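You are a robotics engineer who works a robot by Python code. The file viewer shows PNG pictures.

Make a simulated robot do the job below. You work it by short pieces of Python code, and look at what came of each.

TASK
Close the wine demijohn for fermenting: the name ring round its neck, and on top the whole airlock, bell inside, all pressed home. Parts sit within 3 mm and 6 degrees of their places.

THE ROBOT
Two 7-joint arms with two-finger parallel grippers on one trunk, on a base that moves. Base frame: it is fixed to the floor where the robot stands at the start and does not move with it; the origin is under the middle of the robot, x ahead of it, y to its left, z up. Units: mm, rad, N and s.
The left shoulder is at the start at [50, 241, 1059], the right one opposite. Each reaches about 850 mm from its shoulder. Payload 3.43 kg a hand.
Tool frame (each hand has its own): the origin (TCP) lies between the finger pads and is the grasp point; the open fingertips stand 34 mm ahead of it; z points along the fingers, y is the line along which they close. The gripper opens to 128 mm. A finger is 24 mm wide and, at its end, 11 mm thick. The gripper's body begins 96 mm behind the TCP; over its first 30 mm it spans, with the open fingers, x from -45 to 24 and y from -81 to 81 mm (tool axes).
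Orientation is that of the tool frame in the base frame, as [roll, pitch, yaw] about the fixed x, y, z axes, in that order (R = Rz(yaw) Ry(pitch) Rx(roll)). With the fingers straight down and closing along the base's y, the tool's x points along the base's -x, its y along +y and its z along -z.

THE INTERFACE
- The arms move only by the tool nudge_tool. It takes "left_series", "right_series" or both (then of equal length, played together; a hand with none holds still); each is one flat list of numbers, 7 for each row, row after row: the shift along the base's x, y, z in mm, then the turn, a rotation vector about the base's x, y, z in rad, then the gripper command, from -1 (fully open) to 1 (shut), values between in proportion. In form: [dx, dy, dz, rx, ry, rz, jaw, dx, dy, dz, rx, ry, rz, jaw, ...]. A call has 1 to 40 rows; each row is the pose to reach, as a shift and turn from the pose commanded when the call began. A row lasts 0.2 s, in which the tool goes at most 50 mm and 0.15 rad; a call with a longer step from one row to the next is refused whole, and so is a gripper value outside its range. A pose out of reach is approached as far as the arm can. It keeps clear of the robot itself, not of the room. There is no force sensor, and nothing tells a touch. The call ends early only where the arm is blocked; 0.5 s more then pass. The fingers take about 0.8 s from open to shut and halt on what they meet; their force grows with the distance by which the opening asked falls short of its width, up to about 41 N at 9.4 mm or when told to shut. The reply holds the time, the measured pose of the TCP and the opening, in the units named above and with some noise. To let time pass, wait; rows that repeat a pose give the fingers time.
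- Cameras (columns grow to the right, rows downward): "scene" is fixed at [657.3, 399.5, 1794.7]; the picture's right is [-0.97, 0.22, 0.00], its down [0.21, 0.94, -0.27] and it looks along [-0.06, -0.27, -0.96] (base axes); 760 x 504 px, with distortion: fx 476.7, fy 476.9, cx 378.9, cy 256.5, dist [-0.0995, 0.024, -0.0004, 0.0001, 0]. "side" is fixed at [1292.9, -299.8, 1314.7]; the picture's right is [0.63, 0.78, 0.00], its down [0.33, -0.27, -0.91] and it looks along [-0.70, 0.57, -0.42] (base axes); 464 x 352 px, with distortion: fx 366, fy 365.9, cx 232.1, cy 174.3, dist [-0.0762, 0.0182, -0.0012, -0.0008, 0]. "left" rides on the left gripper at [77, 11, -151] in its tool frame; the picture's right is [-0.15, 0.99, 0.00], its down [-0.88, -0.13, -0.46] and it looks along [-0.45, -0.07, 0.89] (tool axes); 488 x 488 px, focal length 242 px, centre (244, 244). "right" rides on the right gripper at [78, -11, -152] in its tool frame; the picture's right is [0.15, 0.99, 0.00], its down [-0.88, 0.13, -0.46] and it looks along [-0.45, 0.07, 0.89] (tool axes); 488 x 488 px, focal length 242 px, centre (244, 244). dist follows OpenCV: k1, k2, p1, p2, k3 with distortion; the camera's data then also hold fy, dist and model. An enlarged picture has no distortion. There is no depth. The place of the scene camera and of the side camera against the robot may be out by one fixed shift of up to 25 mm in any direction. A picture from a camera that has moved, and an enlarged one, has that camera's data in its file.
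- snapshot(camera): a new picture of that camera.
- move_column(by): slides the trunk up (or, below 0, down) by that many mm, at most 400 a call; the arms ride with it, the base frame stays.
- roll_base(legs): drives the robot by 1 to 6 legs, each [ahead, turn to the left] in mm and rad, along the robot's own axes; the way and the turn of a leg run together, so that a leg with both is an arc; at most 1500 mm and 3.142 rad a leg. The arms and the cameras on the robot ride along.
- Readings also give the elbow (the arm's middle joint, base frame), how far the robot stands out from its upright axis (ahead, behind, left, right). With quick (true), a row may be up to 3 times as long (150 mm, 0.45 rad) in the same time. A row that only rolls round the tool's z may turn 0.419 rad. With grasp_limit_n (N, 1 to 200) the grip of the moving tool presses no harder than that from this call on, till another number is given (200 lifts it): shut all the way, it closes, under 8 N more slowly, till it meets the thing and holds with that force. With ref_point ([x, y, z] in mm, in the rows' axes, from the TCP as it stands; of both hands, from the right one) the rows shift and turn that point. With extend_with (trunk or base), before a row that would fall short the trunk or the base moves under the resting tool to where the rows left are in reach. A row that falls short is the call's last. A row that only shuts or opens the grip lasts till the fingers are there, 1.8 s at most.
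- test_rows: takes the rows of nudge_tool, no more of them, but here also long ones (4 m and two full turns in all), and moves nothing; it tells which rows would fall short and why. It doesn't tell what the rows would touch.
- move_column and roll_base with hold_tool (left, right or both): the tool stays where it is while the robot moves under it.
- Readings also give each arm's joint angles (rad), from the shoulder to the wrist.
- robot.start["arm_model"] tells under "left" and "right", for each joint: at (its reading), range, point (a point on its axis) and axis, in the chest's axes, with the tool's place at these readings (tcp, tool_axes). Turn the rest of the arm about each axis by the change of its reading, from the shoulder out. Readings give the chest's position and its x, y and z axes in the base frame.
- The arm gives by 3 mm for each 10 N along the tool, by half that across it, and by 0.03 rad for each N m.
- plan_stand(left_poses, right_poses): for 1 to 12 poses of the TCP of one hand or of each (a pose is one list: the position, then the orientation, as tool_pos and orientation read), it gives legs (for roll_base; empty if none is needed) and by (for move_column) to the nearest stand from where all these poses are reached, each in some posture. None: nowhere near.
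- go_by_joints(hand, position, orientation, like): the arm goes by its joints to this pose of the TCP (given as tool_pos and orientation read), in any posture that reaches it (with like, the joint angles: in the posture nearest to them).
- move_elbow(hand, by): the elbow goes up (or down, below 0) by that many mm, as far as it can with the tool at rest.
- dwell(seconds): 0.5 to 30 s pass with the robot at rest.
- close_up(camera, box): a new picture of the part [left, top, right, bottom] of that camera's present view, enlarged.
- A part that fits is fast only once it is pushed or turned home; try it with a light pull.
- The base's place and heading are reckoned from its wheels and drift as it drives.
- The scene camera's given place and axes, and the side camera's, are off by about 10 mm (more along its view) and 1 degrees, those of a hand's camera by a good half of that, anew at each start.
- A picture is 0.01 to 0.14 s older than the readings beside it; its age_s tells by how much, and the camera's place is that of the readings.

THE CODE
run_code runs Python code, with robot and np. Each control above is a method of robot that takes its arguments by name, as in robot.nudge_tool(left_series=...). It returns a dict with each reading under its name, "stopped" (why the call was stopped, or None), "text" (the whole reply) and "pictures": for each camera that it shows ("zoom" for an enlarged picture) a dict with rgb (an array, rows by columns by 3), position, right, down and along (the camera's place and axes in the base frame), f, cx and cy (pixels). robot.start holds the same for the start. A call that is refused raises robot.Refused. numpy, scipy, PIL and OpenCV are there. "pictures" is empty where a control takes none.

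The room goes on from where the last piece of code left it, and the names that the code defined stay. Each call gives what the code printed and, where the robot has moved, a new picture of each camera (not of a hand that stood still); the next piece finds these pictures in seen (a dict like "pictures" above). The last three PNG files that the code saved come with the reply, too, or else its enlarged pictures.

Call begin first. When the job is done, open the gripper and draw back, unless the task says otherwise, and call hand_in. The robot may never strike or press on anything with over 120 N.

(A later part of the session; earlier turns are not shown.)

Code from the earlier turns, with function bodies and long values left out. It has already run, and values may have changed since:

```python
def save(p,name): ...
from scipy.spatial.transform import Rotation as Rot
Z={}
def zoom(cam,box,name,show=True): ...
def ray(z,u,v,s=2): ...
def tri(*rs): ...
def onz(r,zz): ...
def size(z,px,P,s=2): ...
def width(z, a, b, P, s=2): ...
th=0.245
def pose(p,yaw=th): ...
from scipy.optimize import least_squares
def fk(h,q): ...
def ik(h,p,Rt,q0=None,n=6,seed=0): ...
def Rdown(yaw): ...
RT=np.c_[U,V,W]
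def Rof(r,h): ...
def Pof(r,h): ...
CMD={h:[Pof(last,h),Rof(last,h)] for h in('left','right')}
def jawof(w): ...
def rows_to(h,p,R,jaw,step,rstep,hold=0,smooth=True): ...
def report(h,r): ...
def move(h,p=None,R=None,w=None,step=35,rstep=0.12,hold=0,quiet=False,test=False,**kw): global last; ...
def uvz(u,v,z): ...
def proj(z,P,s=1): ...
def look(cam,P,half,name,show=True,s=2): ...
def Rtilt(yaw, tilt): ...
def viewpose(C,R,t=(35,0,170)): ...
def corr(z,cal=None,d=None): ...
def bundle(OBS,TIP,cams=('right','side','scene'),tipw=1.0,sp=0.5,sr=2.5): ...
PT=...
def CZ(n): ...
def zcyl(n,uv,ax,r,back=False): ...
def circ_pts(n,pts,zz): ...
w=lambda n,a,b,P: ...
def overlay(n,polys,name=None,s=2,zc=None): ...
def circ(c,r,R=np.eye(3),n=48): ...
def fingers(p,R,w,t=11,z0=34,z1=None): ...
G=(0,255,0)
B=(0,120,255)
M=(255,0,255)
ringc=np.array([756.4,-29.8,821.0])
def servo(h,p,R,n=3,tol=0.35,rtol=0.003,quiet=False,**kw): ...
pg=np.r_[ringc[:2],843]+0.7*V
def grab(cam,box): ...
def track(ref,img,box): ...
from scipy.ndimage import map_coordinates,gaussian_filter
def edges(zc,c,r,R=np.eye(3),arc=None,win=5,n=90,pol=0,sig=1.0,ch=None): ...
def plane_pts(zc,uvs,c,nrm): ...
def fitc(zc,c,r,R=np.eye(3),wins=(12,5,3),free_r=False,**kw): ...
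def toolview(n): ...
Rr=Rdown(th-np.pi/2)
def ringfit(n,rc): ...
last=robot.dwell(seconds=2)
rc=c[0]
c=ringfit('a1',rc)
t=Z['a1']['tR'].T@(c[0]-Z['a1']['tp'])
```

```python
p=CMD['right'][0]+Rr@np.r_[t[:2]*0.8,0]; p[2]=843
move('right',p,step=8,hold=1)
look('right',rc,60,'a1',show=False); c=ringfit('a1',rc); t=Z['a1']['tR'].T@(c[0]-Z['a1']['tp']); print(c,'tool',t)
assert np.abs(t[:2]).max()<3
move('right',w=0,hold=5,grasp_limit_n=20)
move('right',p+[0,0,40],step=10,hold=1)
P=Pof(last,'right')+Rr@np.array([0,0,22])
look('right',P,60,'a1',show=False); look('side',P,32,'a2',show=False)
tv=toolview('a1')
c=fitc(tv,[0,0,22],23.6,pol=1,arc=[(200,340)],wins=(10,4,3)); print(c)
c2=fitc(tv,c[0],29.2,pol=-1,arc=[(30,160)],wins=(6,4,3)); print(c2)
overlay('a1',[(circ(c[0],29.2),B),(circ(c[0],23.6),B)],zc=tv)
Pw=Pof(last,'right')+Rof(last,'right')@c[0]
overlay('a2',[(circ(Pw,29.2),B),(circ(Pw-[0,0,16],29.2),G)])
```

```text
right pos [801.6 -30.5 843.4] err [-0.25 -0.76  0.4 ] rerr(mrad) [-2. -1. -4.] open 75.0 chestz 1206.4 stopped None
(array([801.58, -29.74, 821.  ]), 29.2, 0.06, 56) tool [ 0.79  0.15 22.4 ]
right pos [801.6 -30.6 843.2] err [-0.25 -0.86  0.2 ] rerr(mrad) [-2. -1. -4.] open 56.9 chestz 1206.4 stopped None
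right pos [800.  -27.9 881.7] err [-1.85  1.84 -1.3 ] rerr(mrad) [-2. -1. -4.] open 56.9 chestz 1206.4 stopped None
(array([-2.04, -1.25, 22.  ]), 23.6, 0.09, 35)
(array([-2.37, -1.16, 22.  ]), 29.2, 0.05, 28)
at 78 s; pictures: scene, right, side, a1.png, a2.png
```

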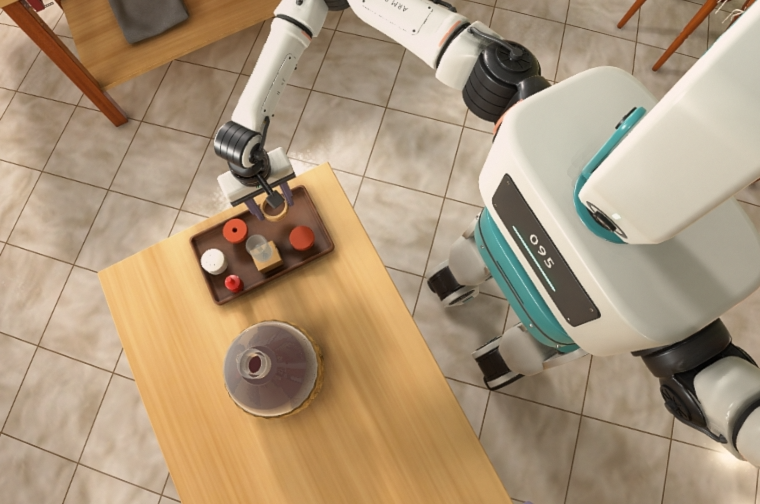

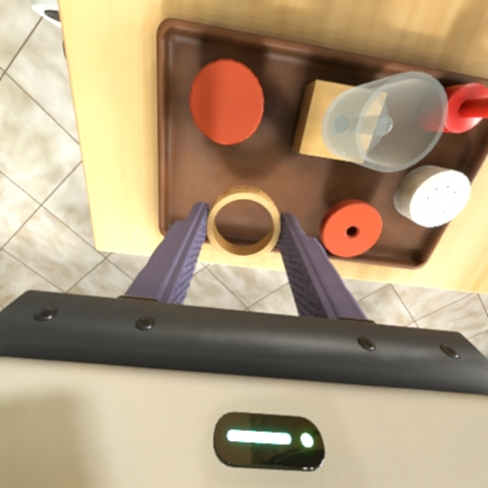

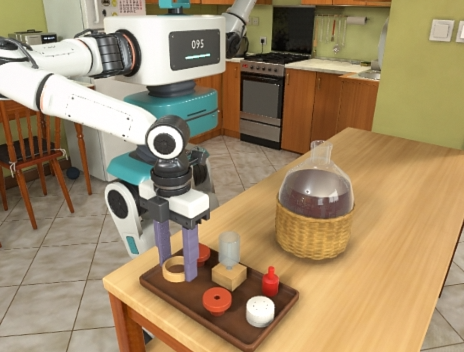

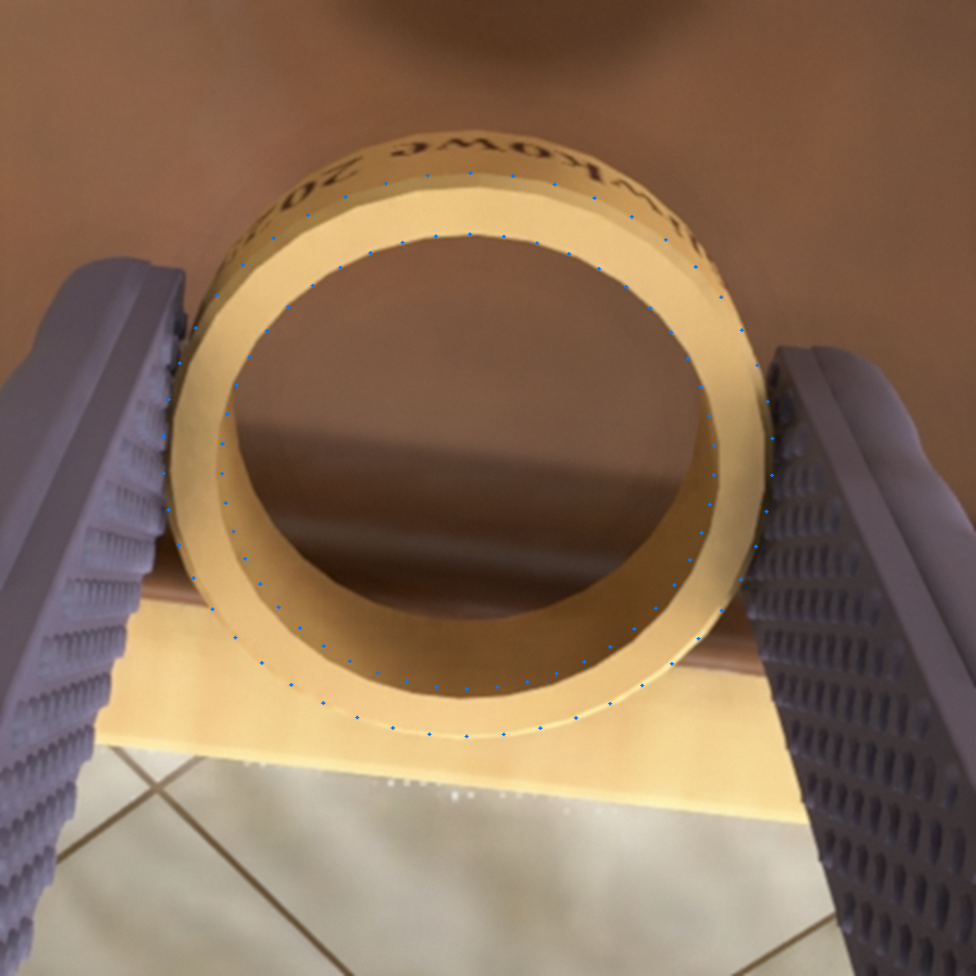

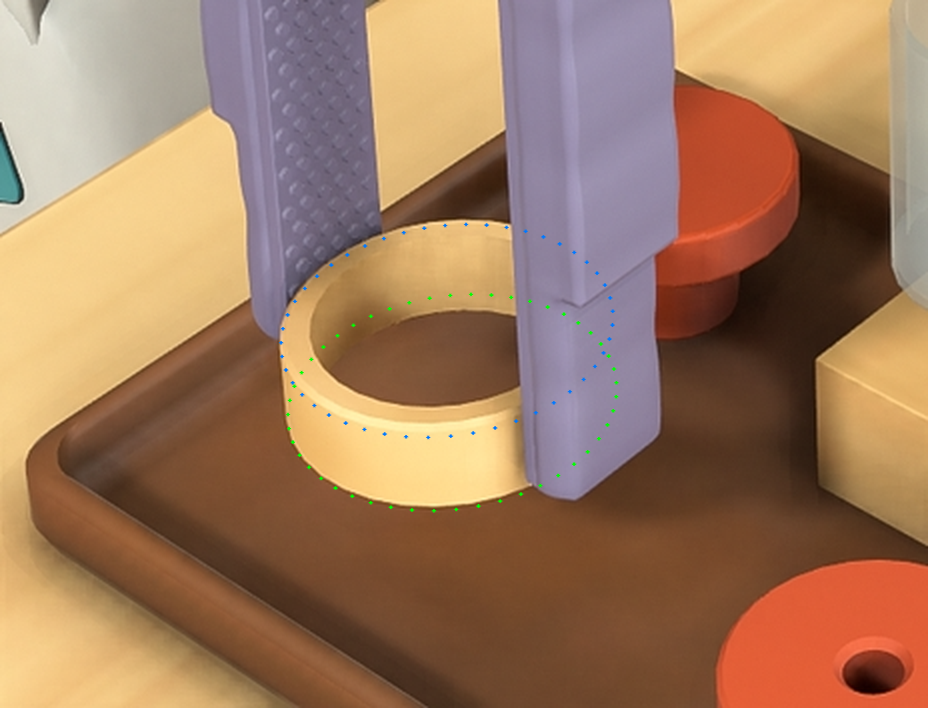

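```python
ring_t=np.array([-2.0,-1.1,21.3])
N=np.array([853.4,303.8,1048.8]); OFF=np.array([0.5,-0.6,0.1])
Rn=Rdown(th-0.1)
move('right',np.r_[CMD['right'][0][:2],1150],step=25,quiet=True)
tgt=lambda zb: np.r_[N[:2],zb+16]-Rn@ring_t+OFF
move('right',tgt(1110),Rn,step=25,rstep=0.1)
move('right',tgt(1060),Rn,step=10,hold=1)
look('right',N+[0,0,15],58,'a1',show=False); look('side',N+[0,0,5],30,'a2',show=False)
Pw=Pof(last,'right')+Rof(last,'right')@ring_t
for n in('a1','a2'): overlay(n,[(circ(Pw,29.2),B),(circ(Pw-[0,0,16],23.6),M),(circ(N,22.5),G),(circ(N-[0,0,42],31),G)])
```

```text
right pos [ 852.1  303.9 1146.2] err [ 0.34 -0.1  -1.2 ] rerr(mrad) [ 4.  1. -0.] open 56.9 chestz 1207.7 stopped None
right pos [ 849.9  303.7 1096.7] err [-1.86 -0.3  -0.7 ] rerr(mrad) [ 4. -1. -2.] open 56.9 chestz 1207.7 stopped None
at 87 s; pictures: scene, right, side, a1.png, a2.png
```

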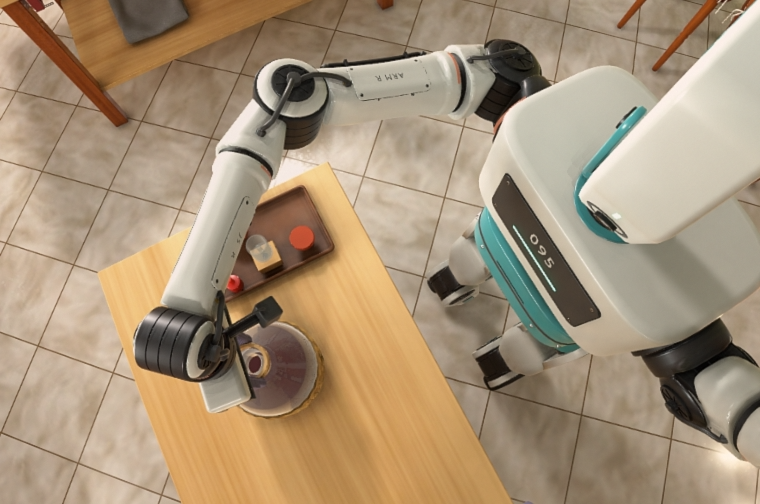

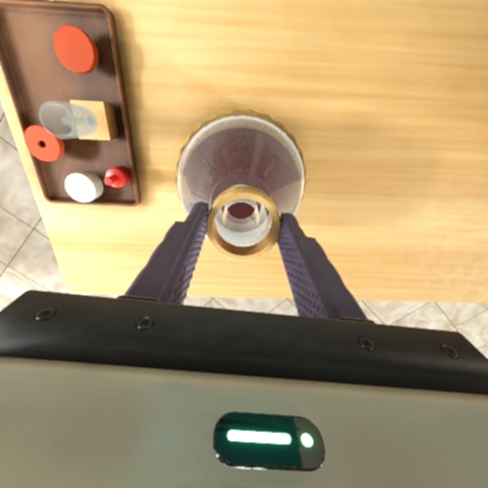

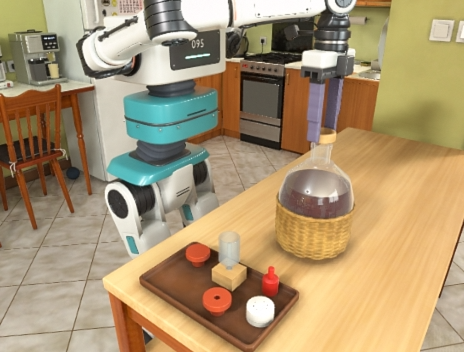

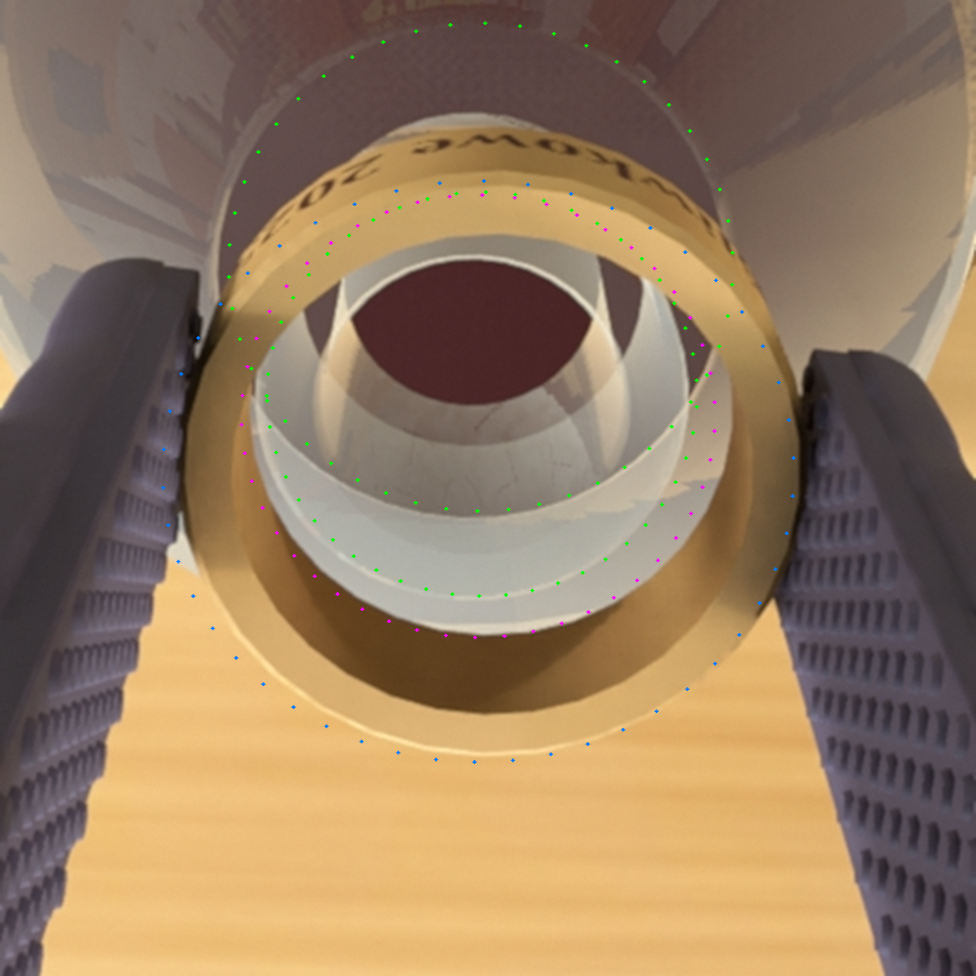

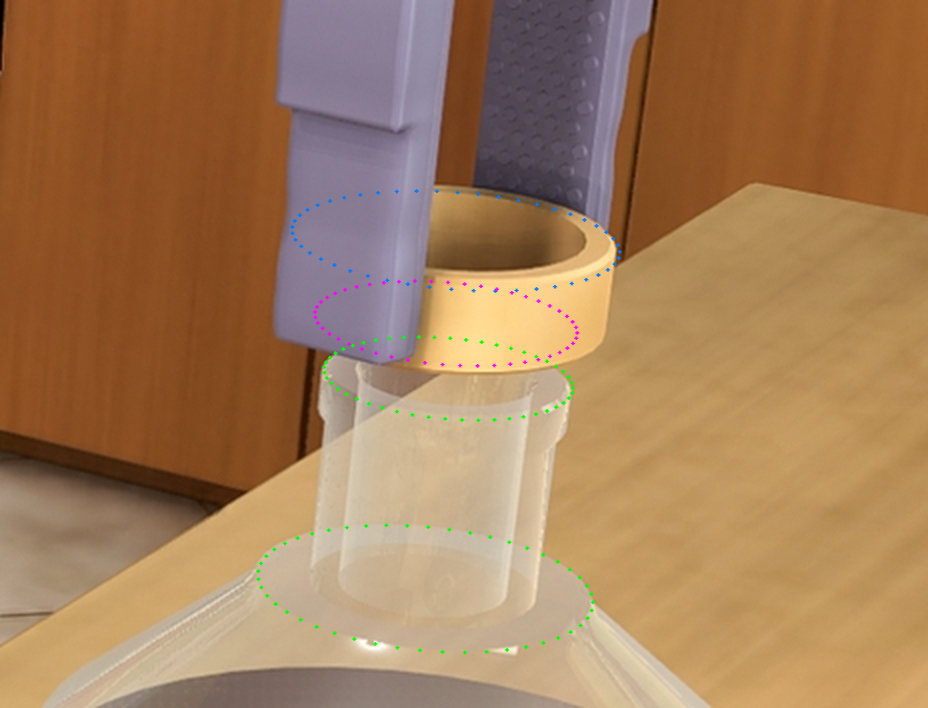

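```python
def ring_neck(n='a1',zn=None):
    tv=toolview(n); zt=CMD['right'][0][2]-N[2]
    a=fitc(tv,ring_t+[0,0,16],23.6,pol=-1,arc=[(20,160)],wins=(10,4,3))
    a2=fitc(tv,ring_t,23.6,pol=1,arc=[(200,340)],wins=(10,4,3))
    nt=Z[n]['tR'].T@(N-Z[n]['tp']); nt[2]=zt
    b=fitc(tv,nt,16.0,pol=-1,arc=[(215,325)],wins=(8,4,3))
    b2=fitc(tv,nt,22.5,arc=[(20,160)],wins=(6,4,3))
    b3=fitc(tv,nt+[0,0,42],31,arc=[(200,340)],wins=(8,4,3),pol=1)
    print('ring bottom',a,'\nring top',a2,'\nneck in',b,'\nneck out',b2,'\nshoulder',b3)
    overlay(n,[(circ(a[0],23.6),M),(circ(a2[0],23.6),B),(circ(b[0],16),G),(circ(b2[0],22.5),G),(circ(b3[0],31),G)],zc=tv)
    return a[0],b[0],b2[0]
a,b,b2=ring_neck()
for k in ('a1','v1','v5','n1'):
    tv=toolview(k); print(k,tv['position'],(tv['along']*1000).round(1))
```

```text
ring bottom (array([-1.49,  0.03, 37.3 ]), 23.6, 0.06, 35) 
ring top (array([-0.97,  0.27, 21.3 ]), 23.6, 0.09, 31) 
neck in (array([-3.48, -1.65, 48.6 ]), 16.0, 0.06, 27) 
neck out (array([-3.81, -1.15, 48.6 ]), 22.5, 0.04, 35) 
shoulder (array([-3.9 , -1.78, 90.6 ]), 31, 0.06, 30)
a1 [  72.37  -10.95 -152.54] [-445.8   68.4  892.5]
v1 [  72.92  -11.53 -152.57] [-446.5   69.2  892.1]
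v5 [  73.96   -9.45 -150.73] [-445.4   68.7  892.7]
n1 [  73.2    -9.89 -152.02] [-446.2   67.2  892.4]
at 87 s; pictures: a1.png
```

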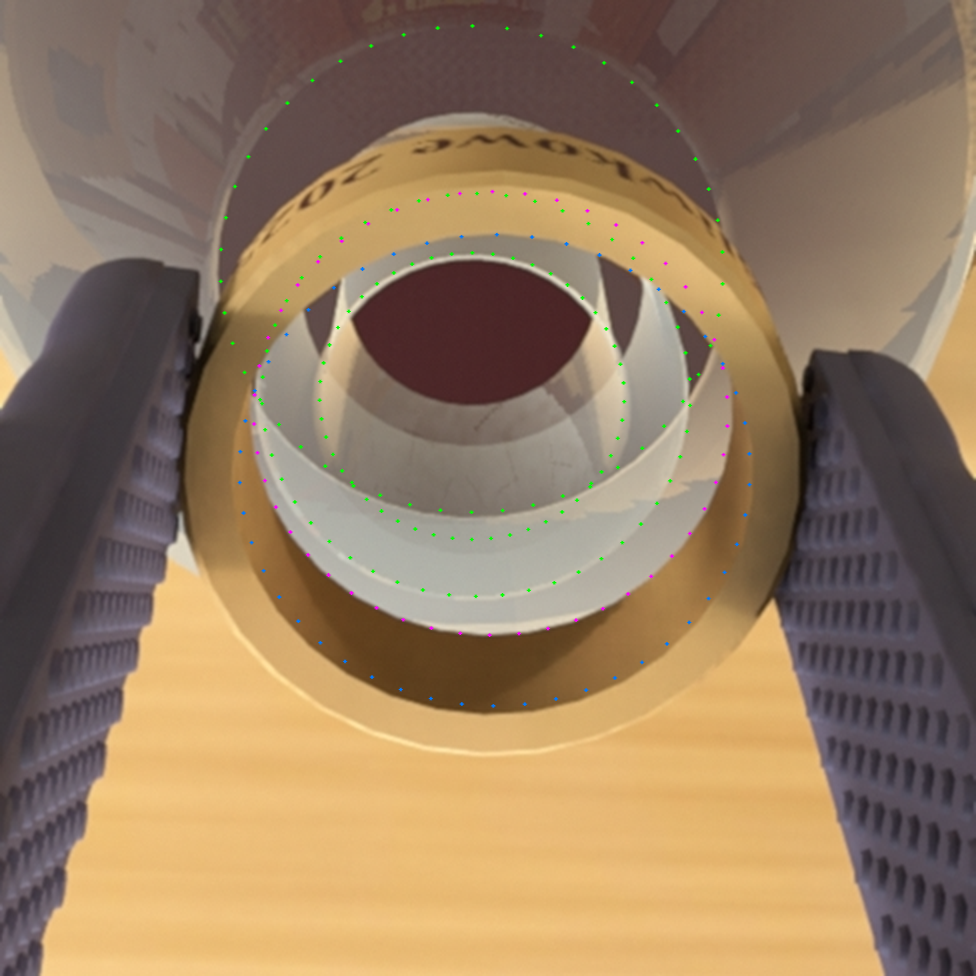

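```python
tvs=[toolview(k) for k in ('a1','v1','v2','v3','v4','v5','n1','n2')]
TVfix={k:np.mean([t[k] for t in tvs],0) for k in('position','right','down','along')}; print(TVfix)
def toolview(n):
    o=dict(Z[n]); o.update(TVfix); return o
move('right',CMD['right'][0]+Rn@np.array([-1.7,-1.5,0])+[0,0,-8],step=4,hold=2)
look('right',N+[0,0,10],58,'a1',show=False); look('side',N+[0,0,5],30,'a2')
a,b,b2=ring_neck()
```

```text
{'position': array([  72.85,  -10.97, -151.85]), 'right': array([ 0.14,  0.99, -0.01]), 'down': array([-0.88,  0.12, -0.45]), 'along': array([-0.45,  0.07,  0.89])}
right pos [ 854.4  302.6 1089.3] err [ 0.74 -0.16 -0.1 ] rerr(mrad) [ 4. -1. -2.] open 56.9 chestz 1207.7 stopped None
ring bottom (array([-0.74,  0.03, 37.3 ]), 23.6, 0.05, 35) 
ring top (array([-2.38, -0.45, 21.3 ]), 23.6, 0.25, 26) 
neck in (array([ 0.18, -0.92, 40.6 ]), 16.0, 0.04, 27) 
neck out (array([ 0.2 , -0.43, 40.6 ]), 22.5, 0.06, 35) 
shoulder (array([ 2.35,  0.8 , 82.6 ]), 31, 0.32, 26)
at 88 s; pictures: scene, right, side, a2.png, a1.png
```

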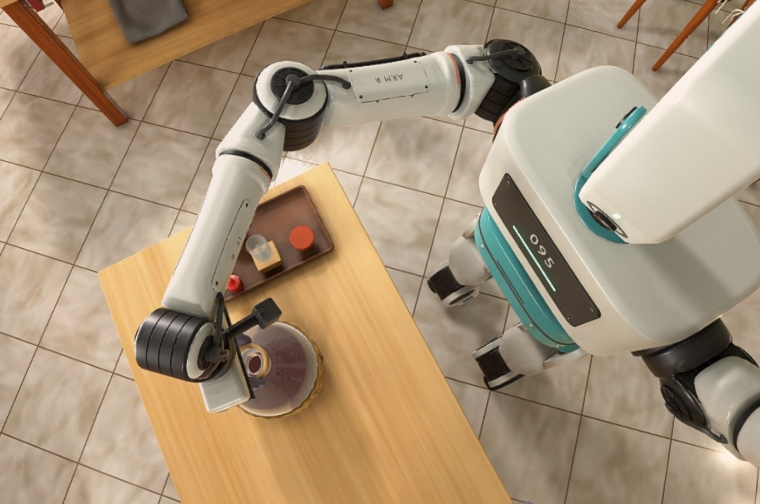

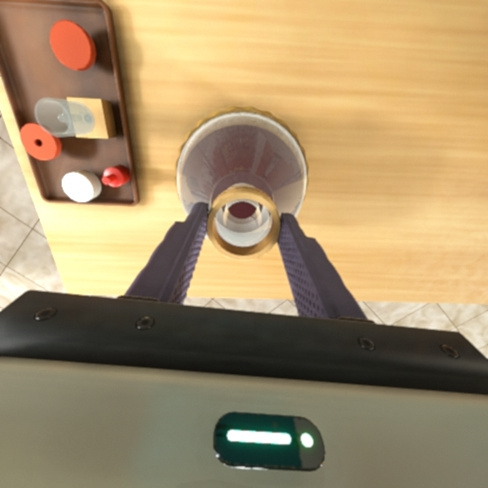

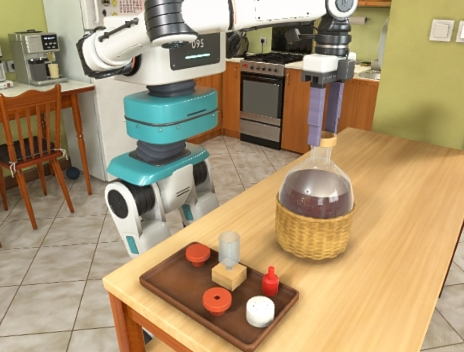

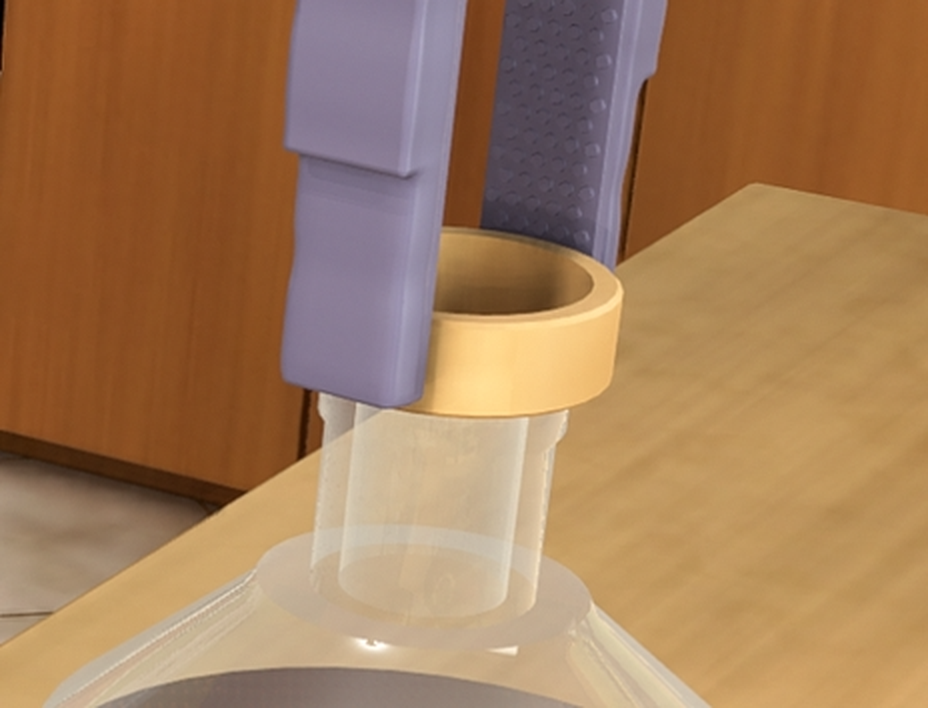

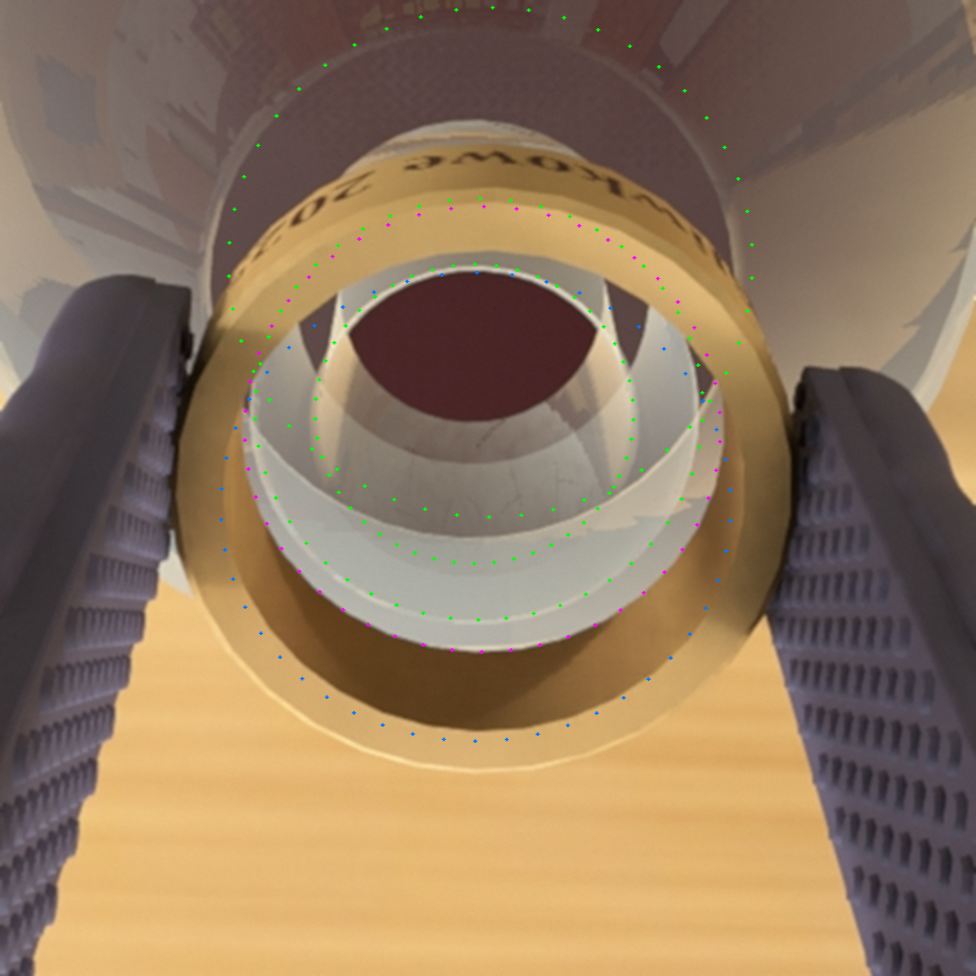

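```python
move('right',CMD['right'][0]+Rn@np.array([0.6,-0.6,0]),hold=2)
look('right',N+[0,0,10],58,'a1',show=False); a,b,b2=ring_neck()
move('right',CMD['right'][0]+[0,0,-10],step=2,hold=1)
look('right',N+[0,0,5],58,'a1'); look('side',N+[0,0,0],30,'a2')
```

```text
right pos [ 852.1  302.7 1089.4] err [-1.05  0.62  0.  ] rerr(mrad) [ 4. -1. -2.] open 56.9 chestz 1207.7 stopped None
ring bottom (array([-0.73,  0.02, 37.3 ]), 23.6, 0.06, 35) 
ring top (array([-1.76, -0.66, 21.3 ]), 23.6, 0.18, 19) 
neck in (array([-1.04, -0.3 , 40.6 ]), 16.0, 0.04, 27) 
neck out (array([-0.99,  0.13, 40.6 ]), 22.5, 0.06, 35) 
shoulder (array([-1.68, -0.39, 82.6 ]), 31, 0.05, 32)
right pos [ 851.6  302.6 1079.2] err [-1.55  0.52 -0.2 ] rerr(mrad) [ 4. -1. -2.] open 56.9 chestz 1206.2 stopped None
at 91 s; pictures: scene, right, side, a1.png, a2.png
```

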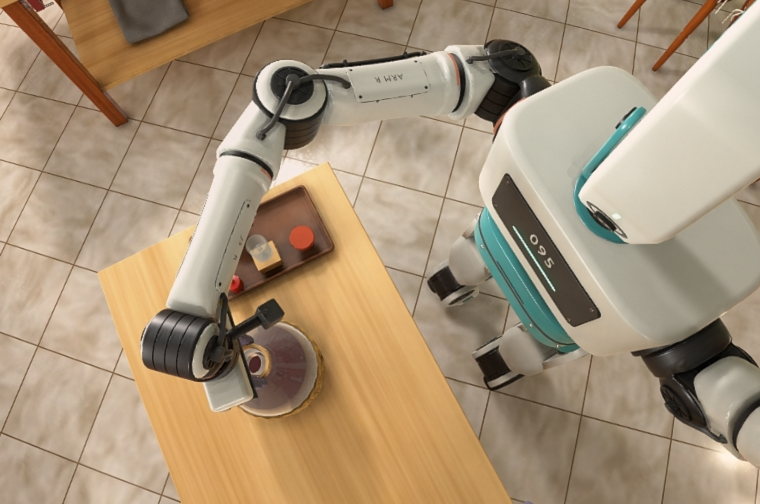

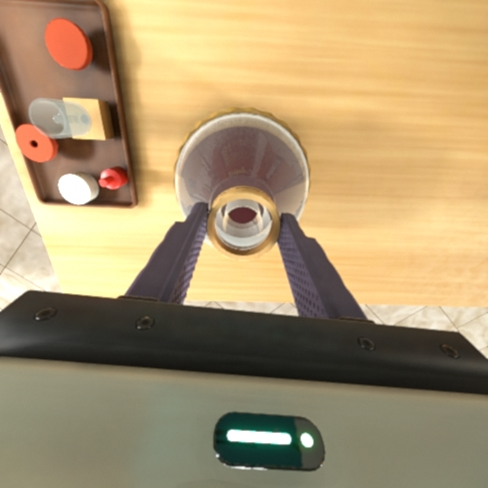

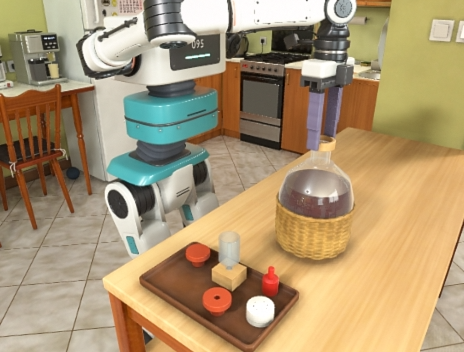

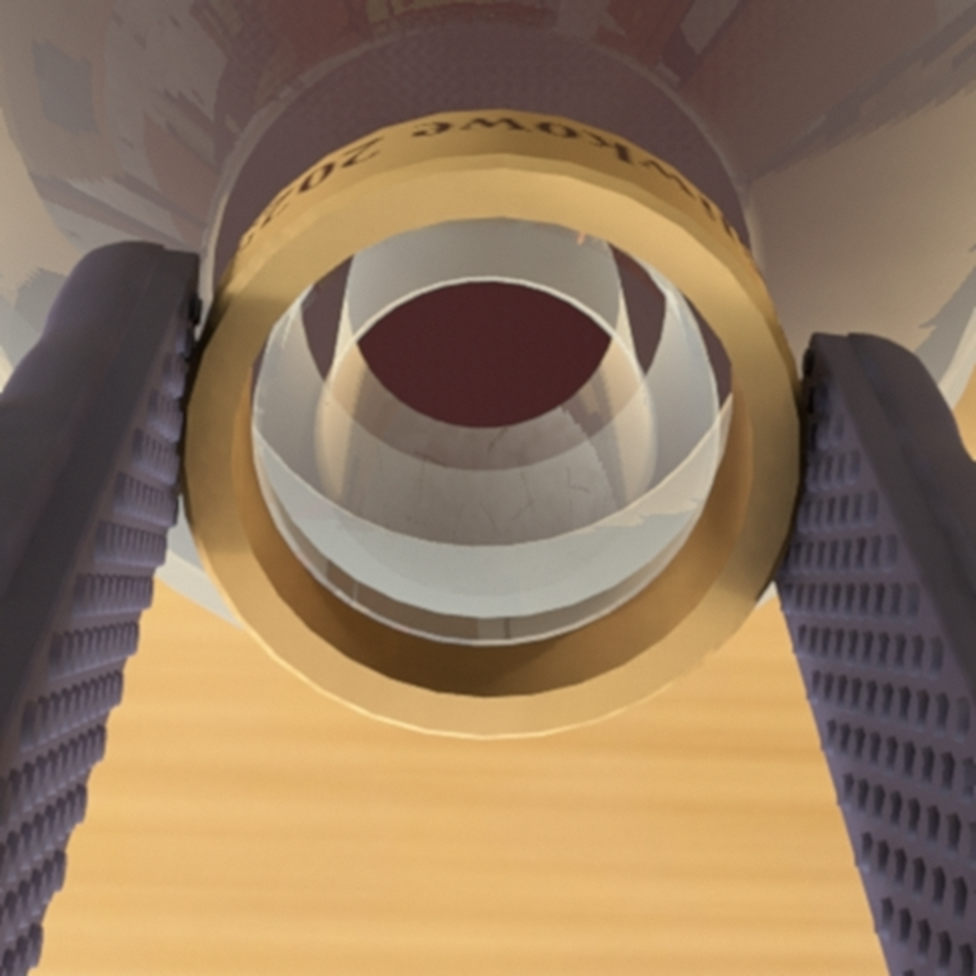

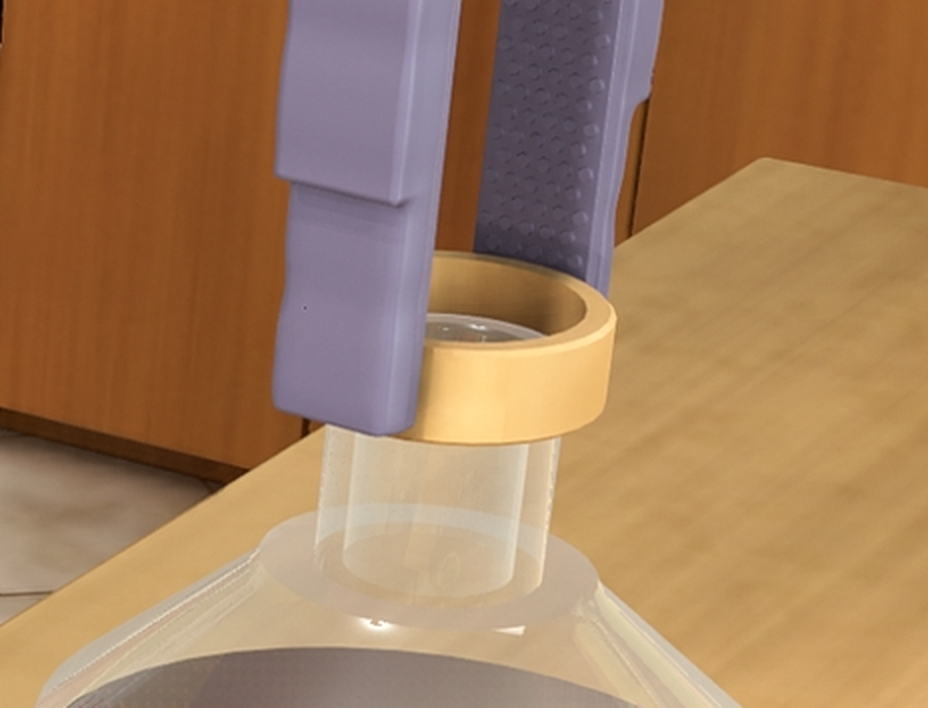

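```python
p=CMD['right'][0].copy()
move('right',np.r_[p[:2],1060],step=3,hold=1)
move('right',np.r_[p[:2],1046],step=3,hold=1)
look('side',N+[0,0,-22],30,'a0')
move('right',np.r_[p[:2],1041.5],step=1.5,hold=2)
look('right',N+[0,0,-20],62,'a1'); look('side',N+[0,0,-22],30,'a2')
```

```text
right pos [ 852.3  302.7 1059.7] err [-0.85  0.62 -0.3 ] rerr(mrad) [ 4.  1. -2.] open 56.9 chestz 1206.2 stopped None
right pos [ 852.9  301.9 1046.5] err [-0.25 -0.18  0.5 ] rerr(mrad) [ 4. -1. -2.] open 56.9 chestz 1206.2 stopped None
right pos [ 852.9  302.  1046. ] err [-0.25 -0.08  4.5 ] rerr(mrad) [ 1. -5. -2.] open 56.9 chestz 1206.2 stopped None
at 97 s; pictures: scene, right, side, a0.png, a1.png, a2.png
```

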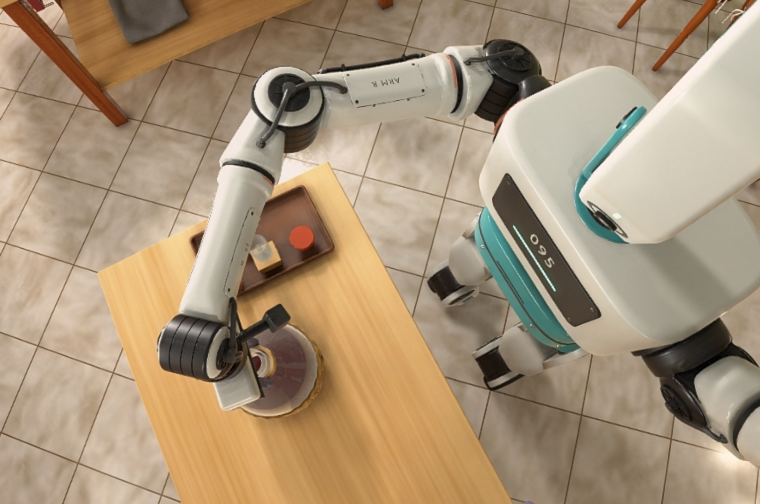

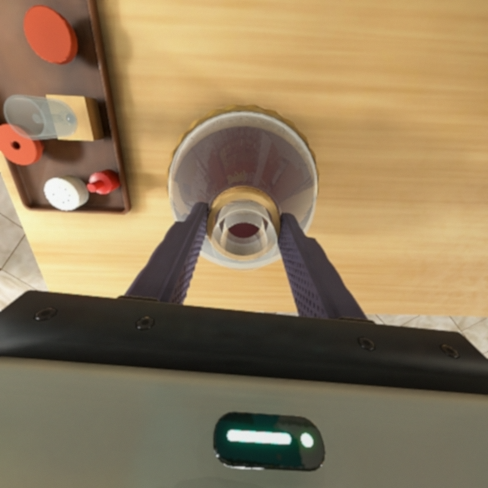

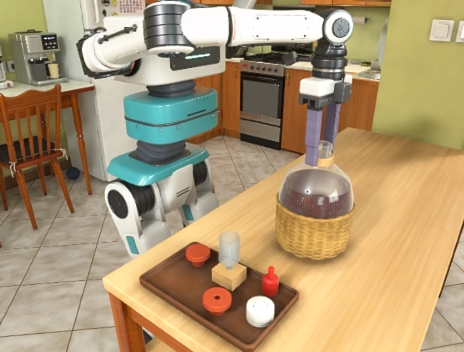

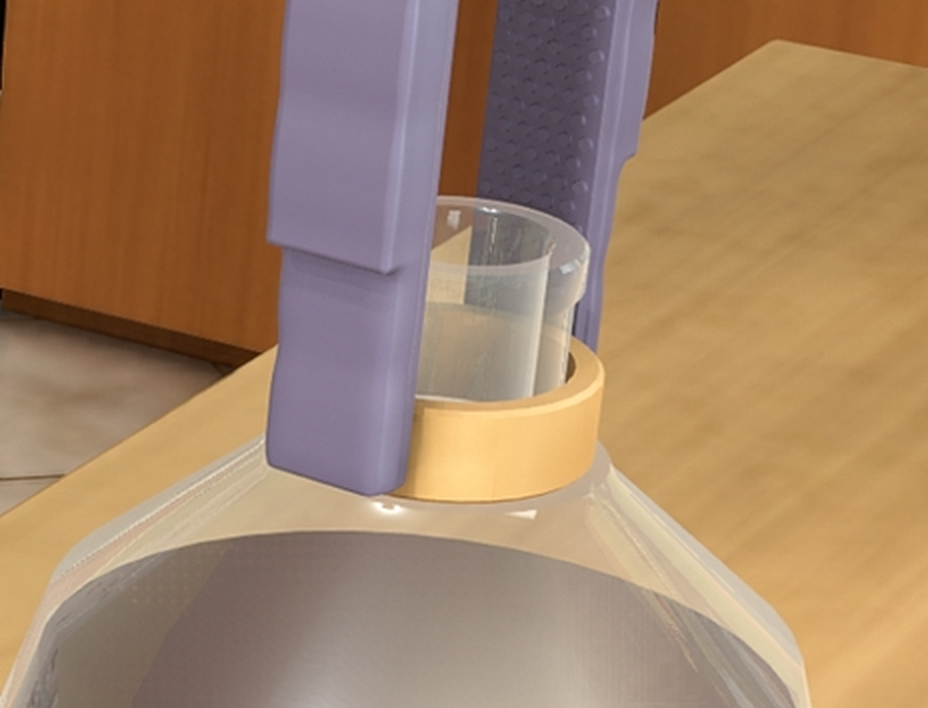

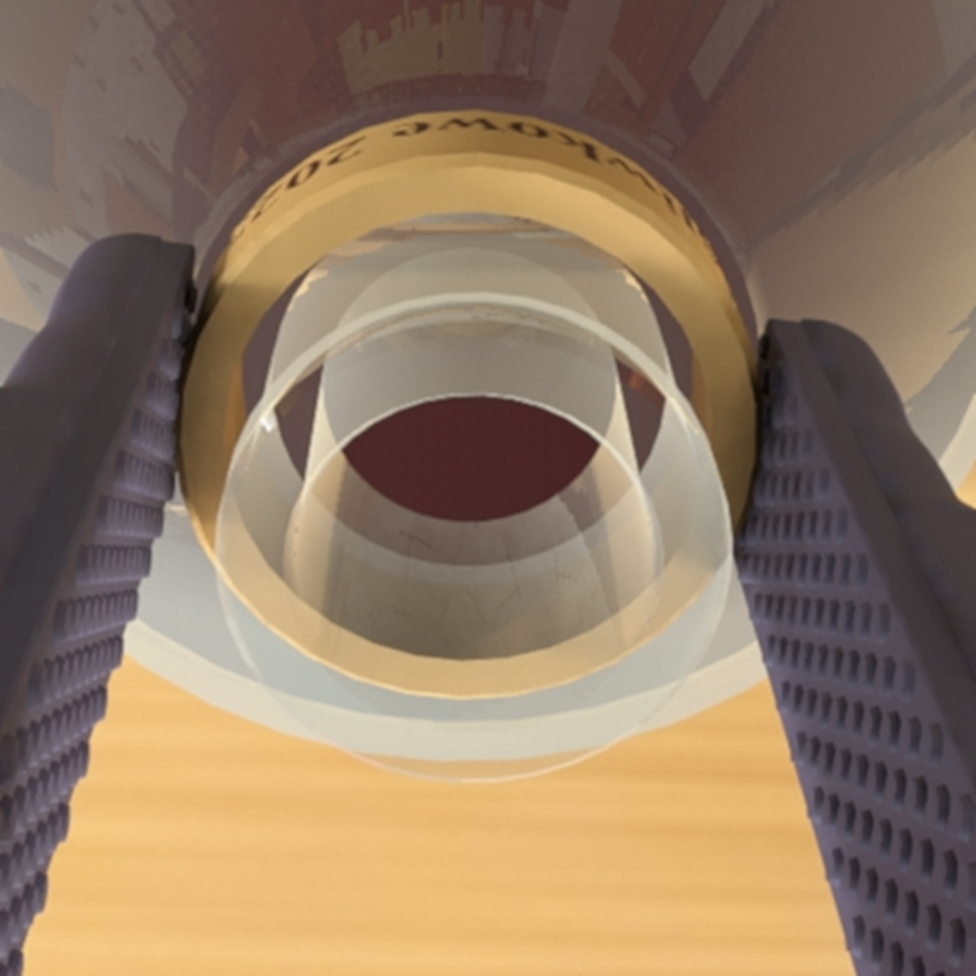

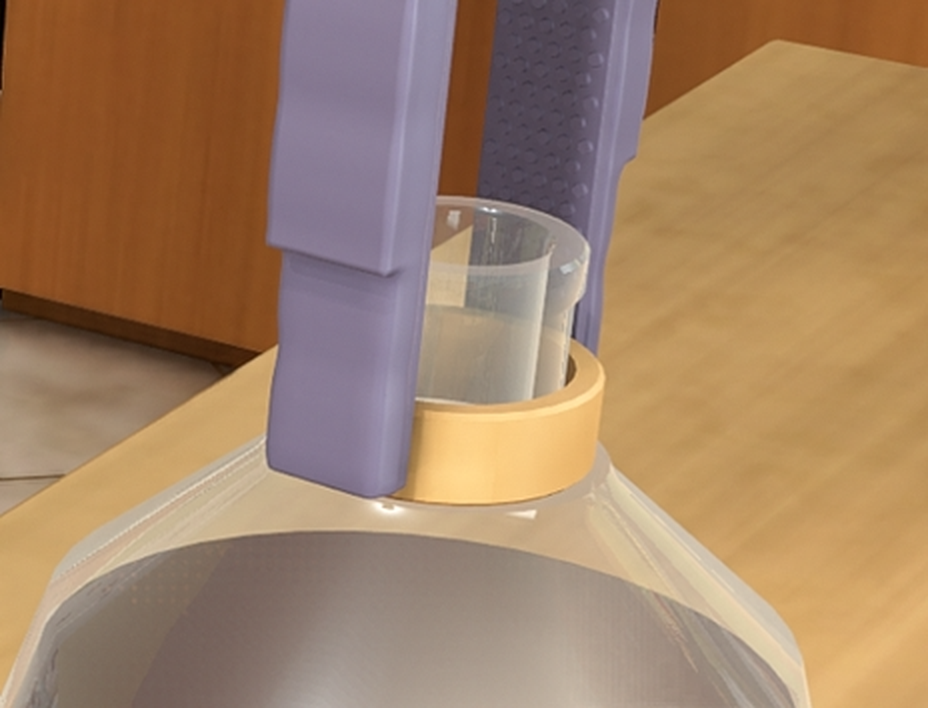

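```python
move('right',np.r_[p[:2],1045.3],step=2,hold=1)
move('right',w=80,hold=3)
move('right',np.r_[p[:2],1150],step=15)
look('right',N+[0,0,-20],50,'a1'); look('side',N+[0,0,-22],30,'a2',show=False)
overlay('a2',[(circ(N-[0,0,42.1],29.2),M),(circ(N-[0,0,26.1],29.2),B),(circ(N,22.5),G)])
```

```text
right pos [ 852.7  302.1 1046. ] err [-0.45  0.02  0.7 ] rerr(mrad) [ 1. -5. -2.] open 56.9 chestz 1206.1 stopped None
right pos [ 852.   302.9 1045.7] err [-1.15  0.82  0.4 ] rerr(mrad) [ 1. -5. -2.] open 79.8 chestz 1206.2 stopped None
right pos [ 852.5  301.1 1151.4] err [-0.65 -0.98  1.4 ] rerr(mrad) [ 1. -5. -2.] open 79.8 chestz 1206.2 stopped None
at 101 s; pictures: scene, right, side, a1.png, a2.png
```

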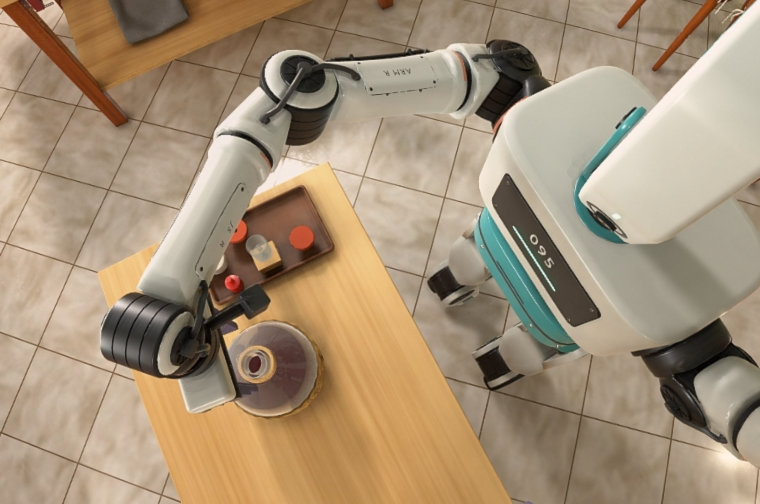

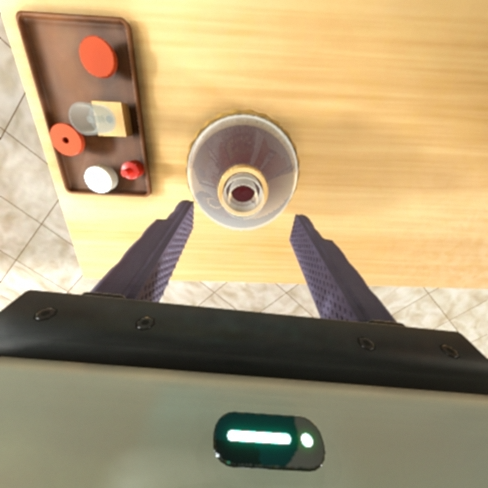

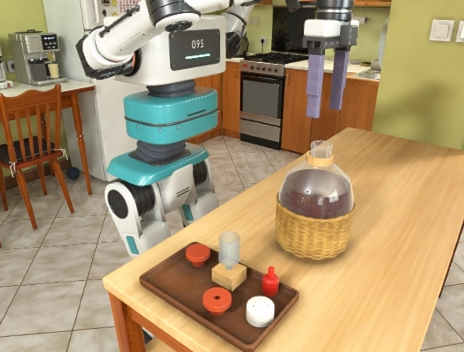

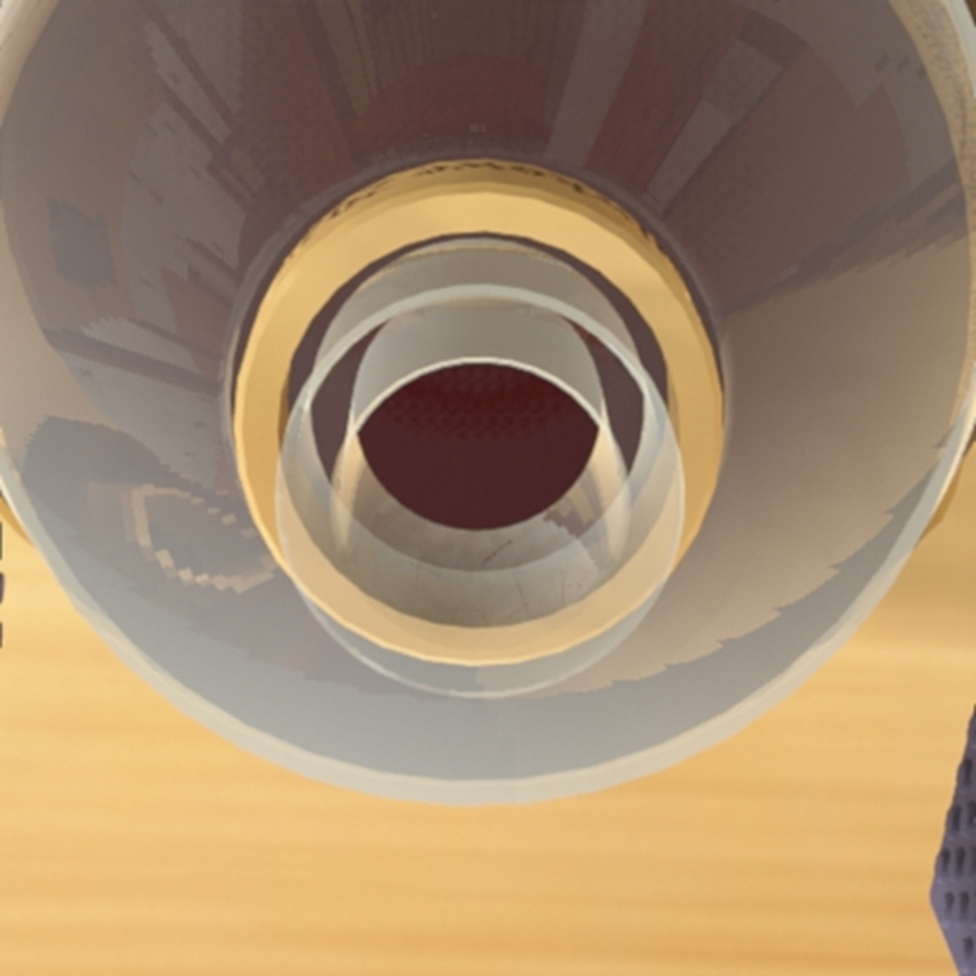

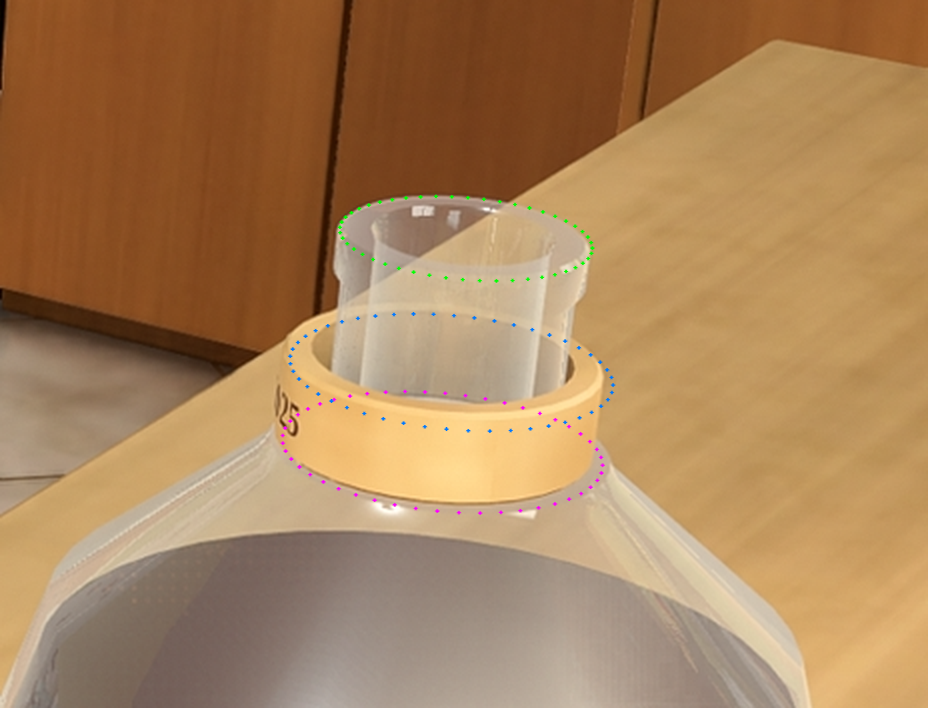

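```python
Rb=Rdown(th-np.pi/2+0.25)
move('right',np.r_[PT['bung'][:2],1150],Rb,step=30,quiet=True)
def Rhor(phi,pitch=0):
    z=np.array([np.cos(phi)*np.cos(pitch),np.sin(phi)*np.cos(pitch),-np.sin(pitch)]); y=np.cross(z,[0,0,1.]); y/=np.linalg.norm(y); x=np.cross(y,z); return np.c_[x,y,z]
RL=Rhor(np.radians(-30)); camL=uvz(634,130,1075); pL=camL-RL@np.array([77,11,-151.])
print(RT.T@pL)
Rc=np.array(last['chest axes']).T; pc=np.array(last['chest position'])
for p in (pL,uvz(680,330,1030)):
    for r in ik('left',Rc.T@(p-pc),Rc.T@RL,n=8)[:5]:
        print(round(r[1],1),r[2],round(r[3],2),RT.T@(pc+Rc@fk('left',r[2])[2][3]))
    print()
print(last['left_joint angles'])
```

```text
[750.2   32.94 998.  ]
0.0 [ 0.12  0.19 -0.99  2.05 -0.47 -0.48 -2.5 ] 0.46 [438.99 445.62 905.34]
0.0 [ 0.21  0.24 -1.08  2.05 -0.58 -0.53 -2.32] 0.46 [463.69 460.69 912.86]
0.0 [ 0.38  0.31 -1.23  2.05 -0.69 -0.64 -2.05] 0.46 [506.97 481.02 931.98]
0.0 [-0.23 -0.14 -0.67  2.05  0.33 -0.43  2.58] 0.26 [335.22 346.38 908.85]
0.0 [-0.32 -0.26 -0.59  2.05 -2.63  0.49 -0.85] 0.15 [314.02 313.53 921.79]

0.0 [ 0.18  1.6  -1.17  2.49 -1.78 -0.66 -0.54] 0.03 [ 397.57  713.6  1201.84]
0.0 [ 0.42  1.6  -1.4   2.49 -1.79 -0.66 -0.53] 0.03 [ 395.71  713.61 1200.6 ]
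0.0 [-0.63  0.13  0.37  2.49 -1.48  0.94 -1.16] 0.03 [223.76 448.71 951.08]
0.0 [-0.63  0.12  0.38  2.49 -1.49  0.95 -1.16] 0.03 [224.25 446.8  950.44]
0.0 [-0.62  0.1   0.39  2.49 -1.5   0.98 -1.16] 0.03 [226.06 440.08 948.24]

[-0.19, 2.557, 0.806, 1.36, -0.602, 2.007, -2.594]
at 105 s; pictures: scene, right, side
```

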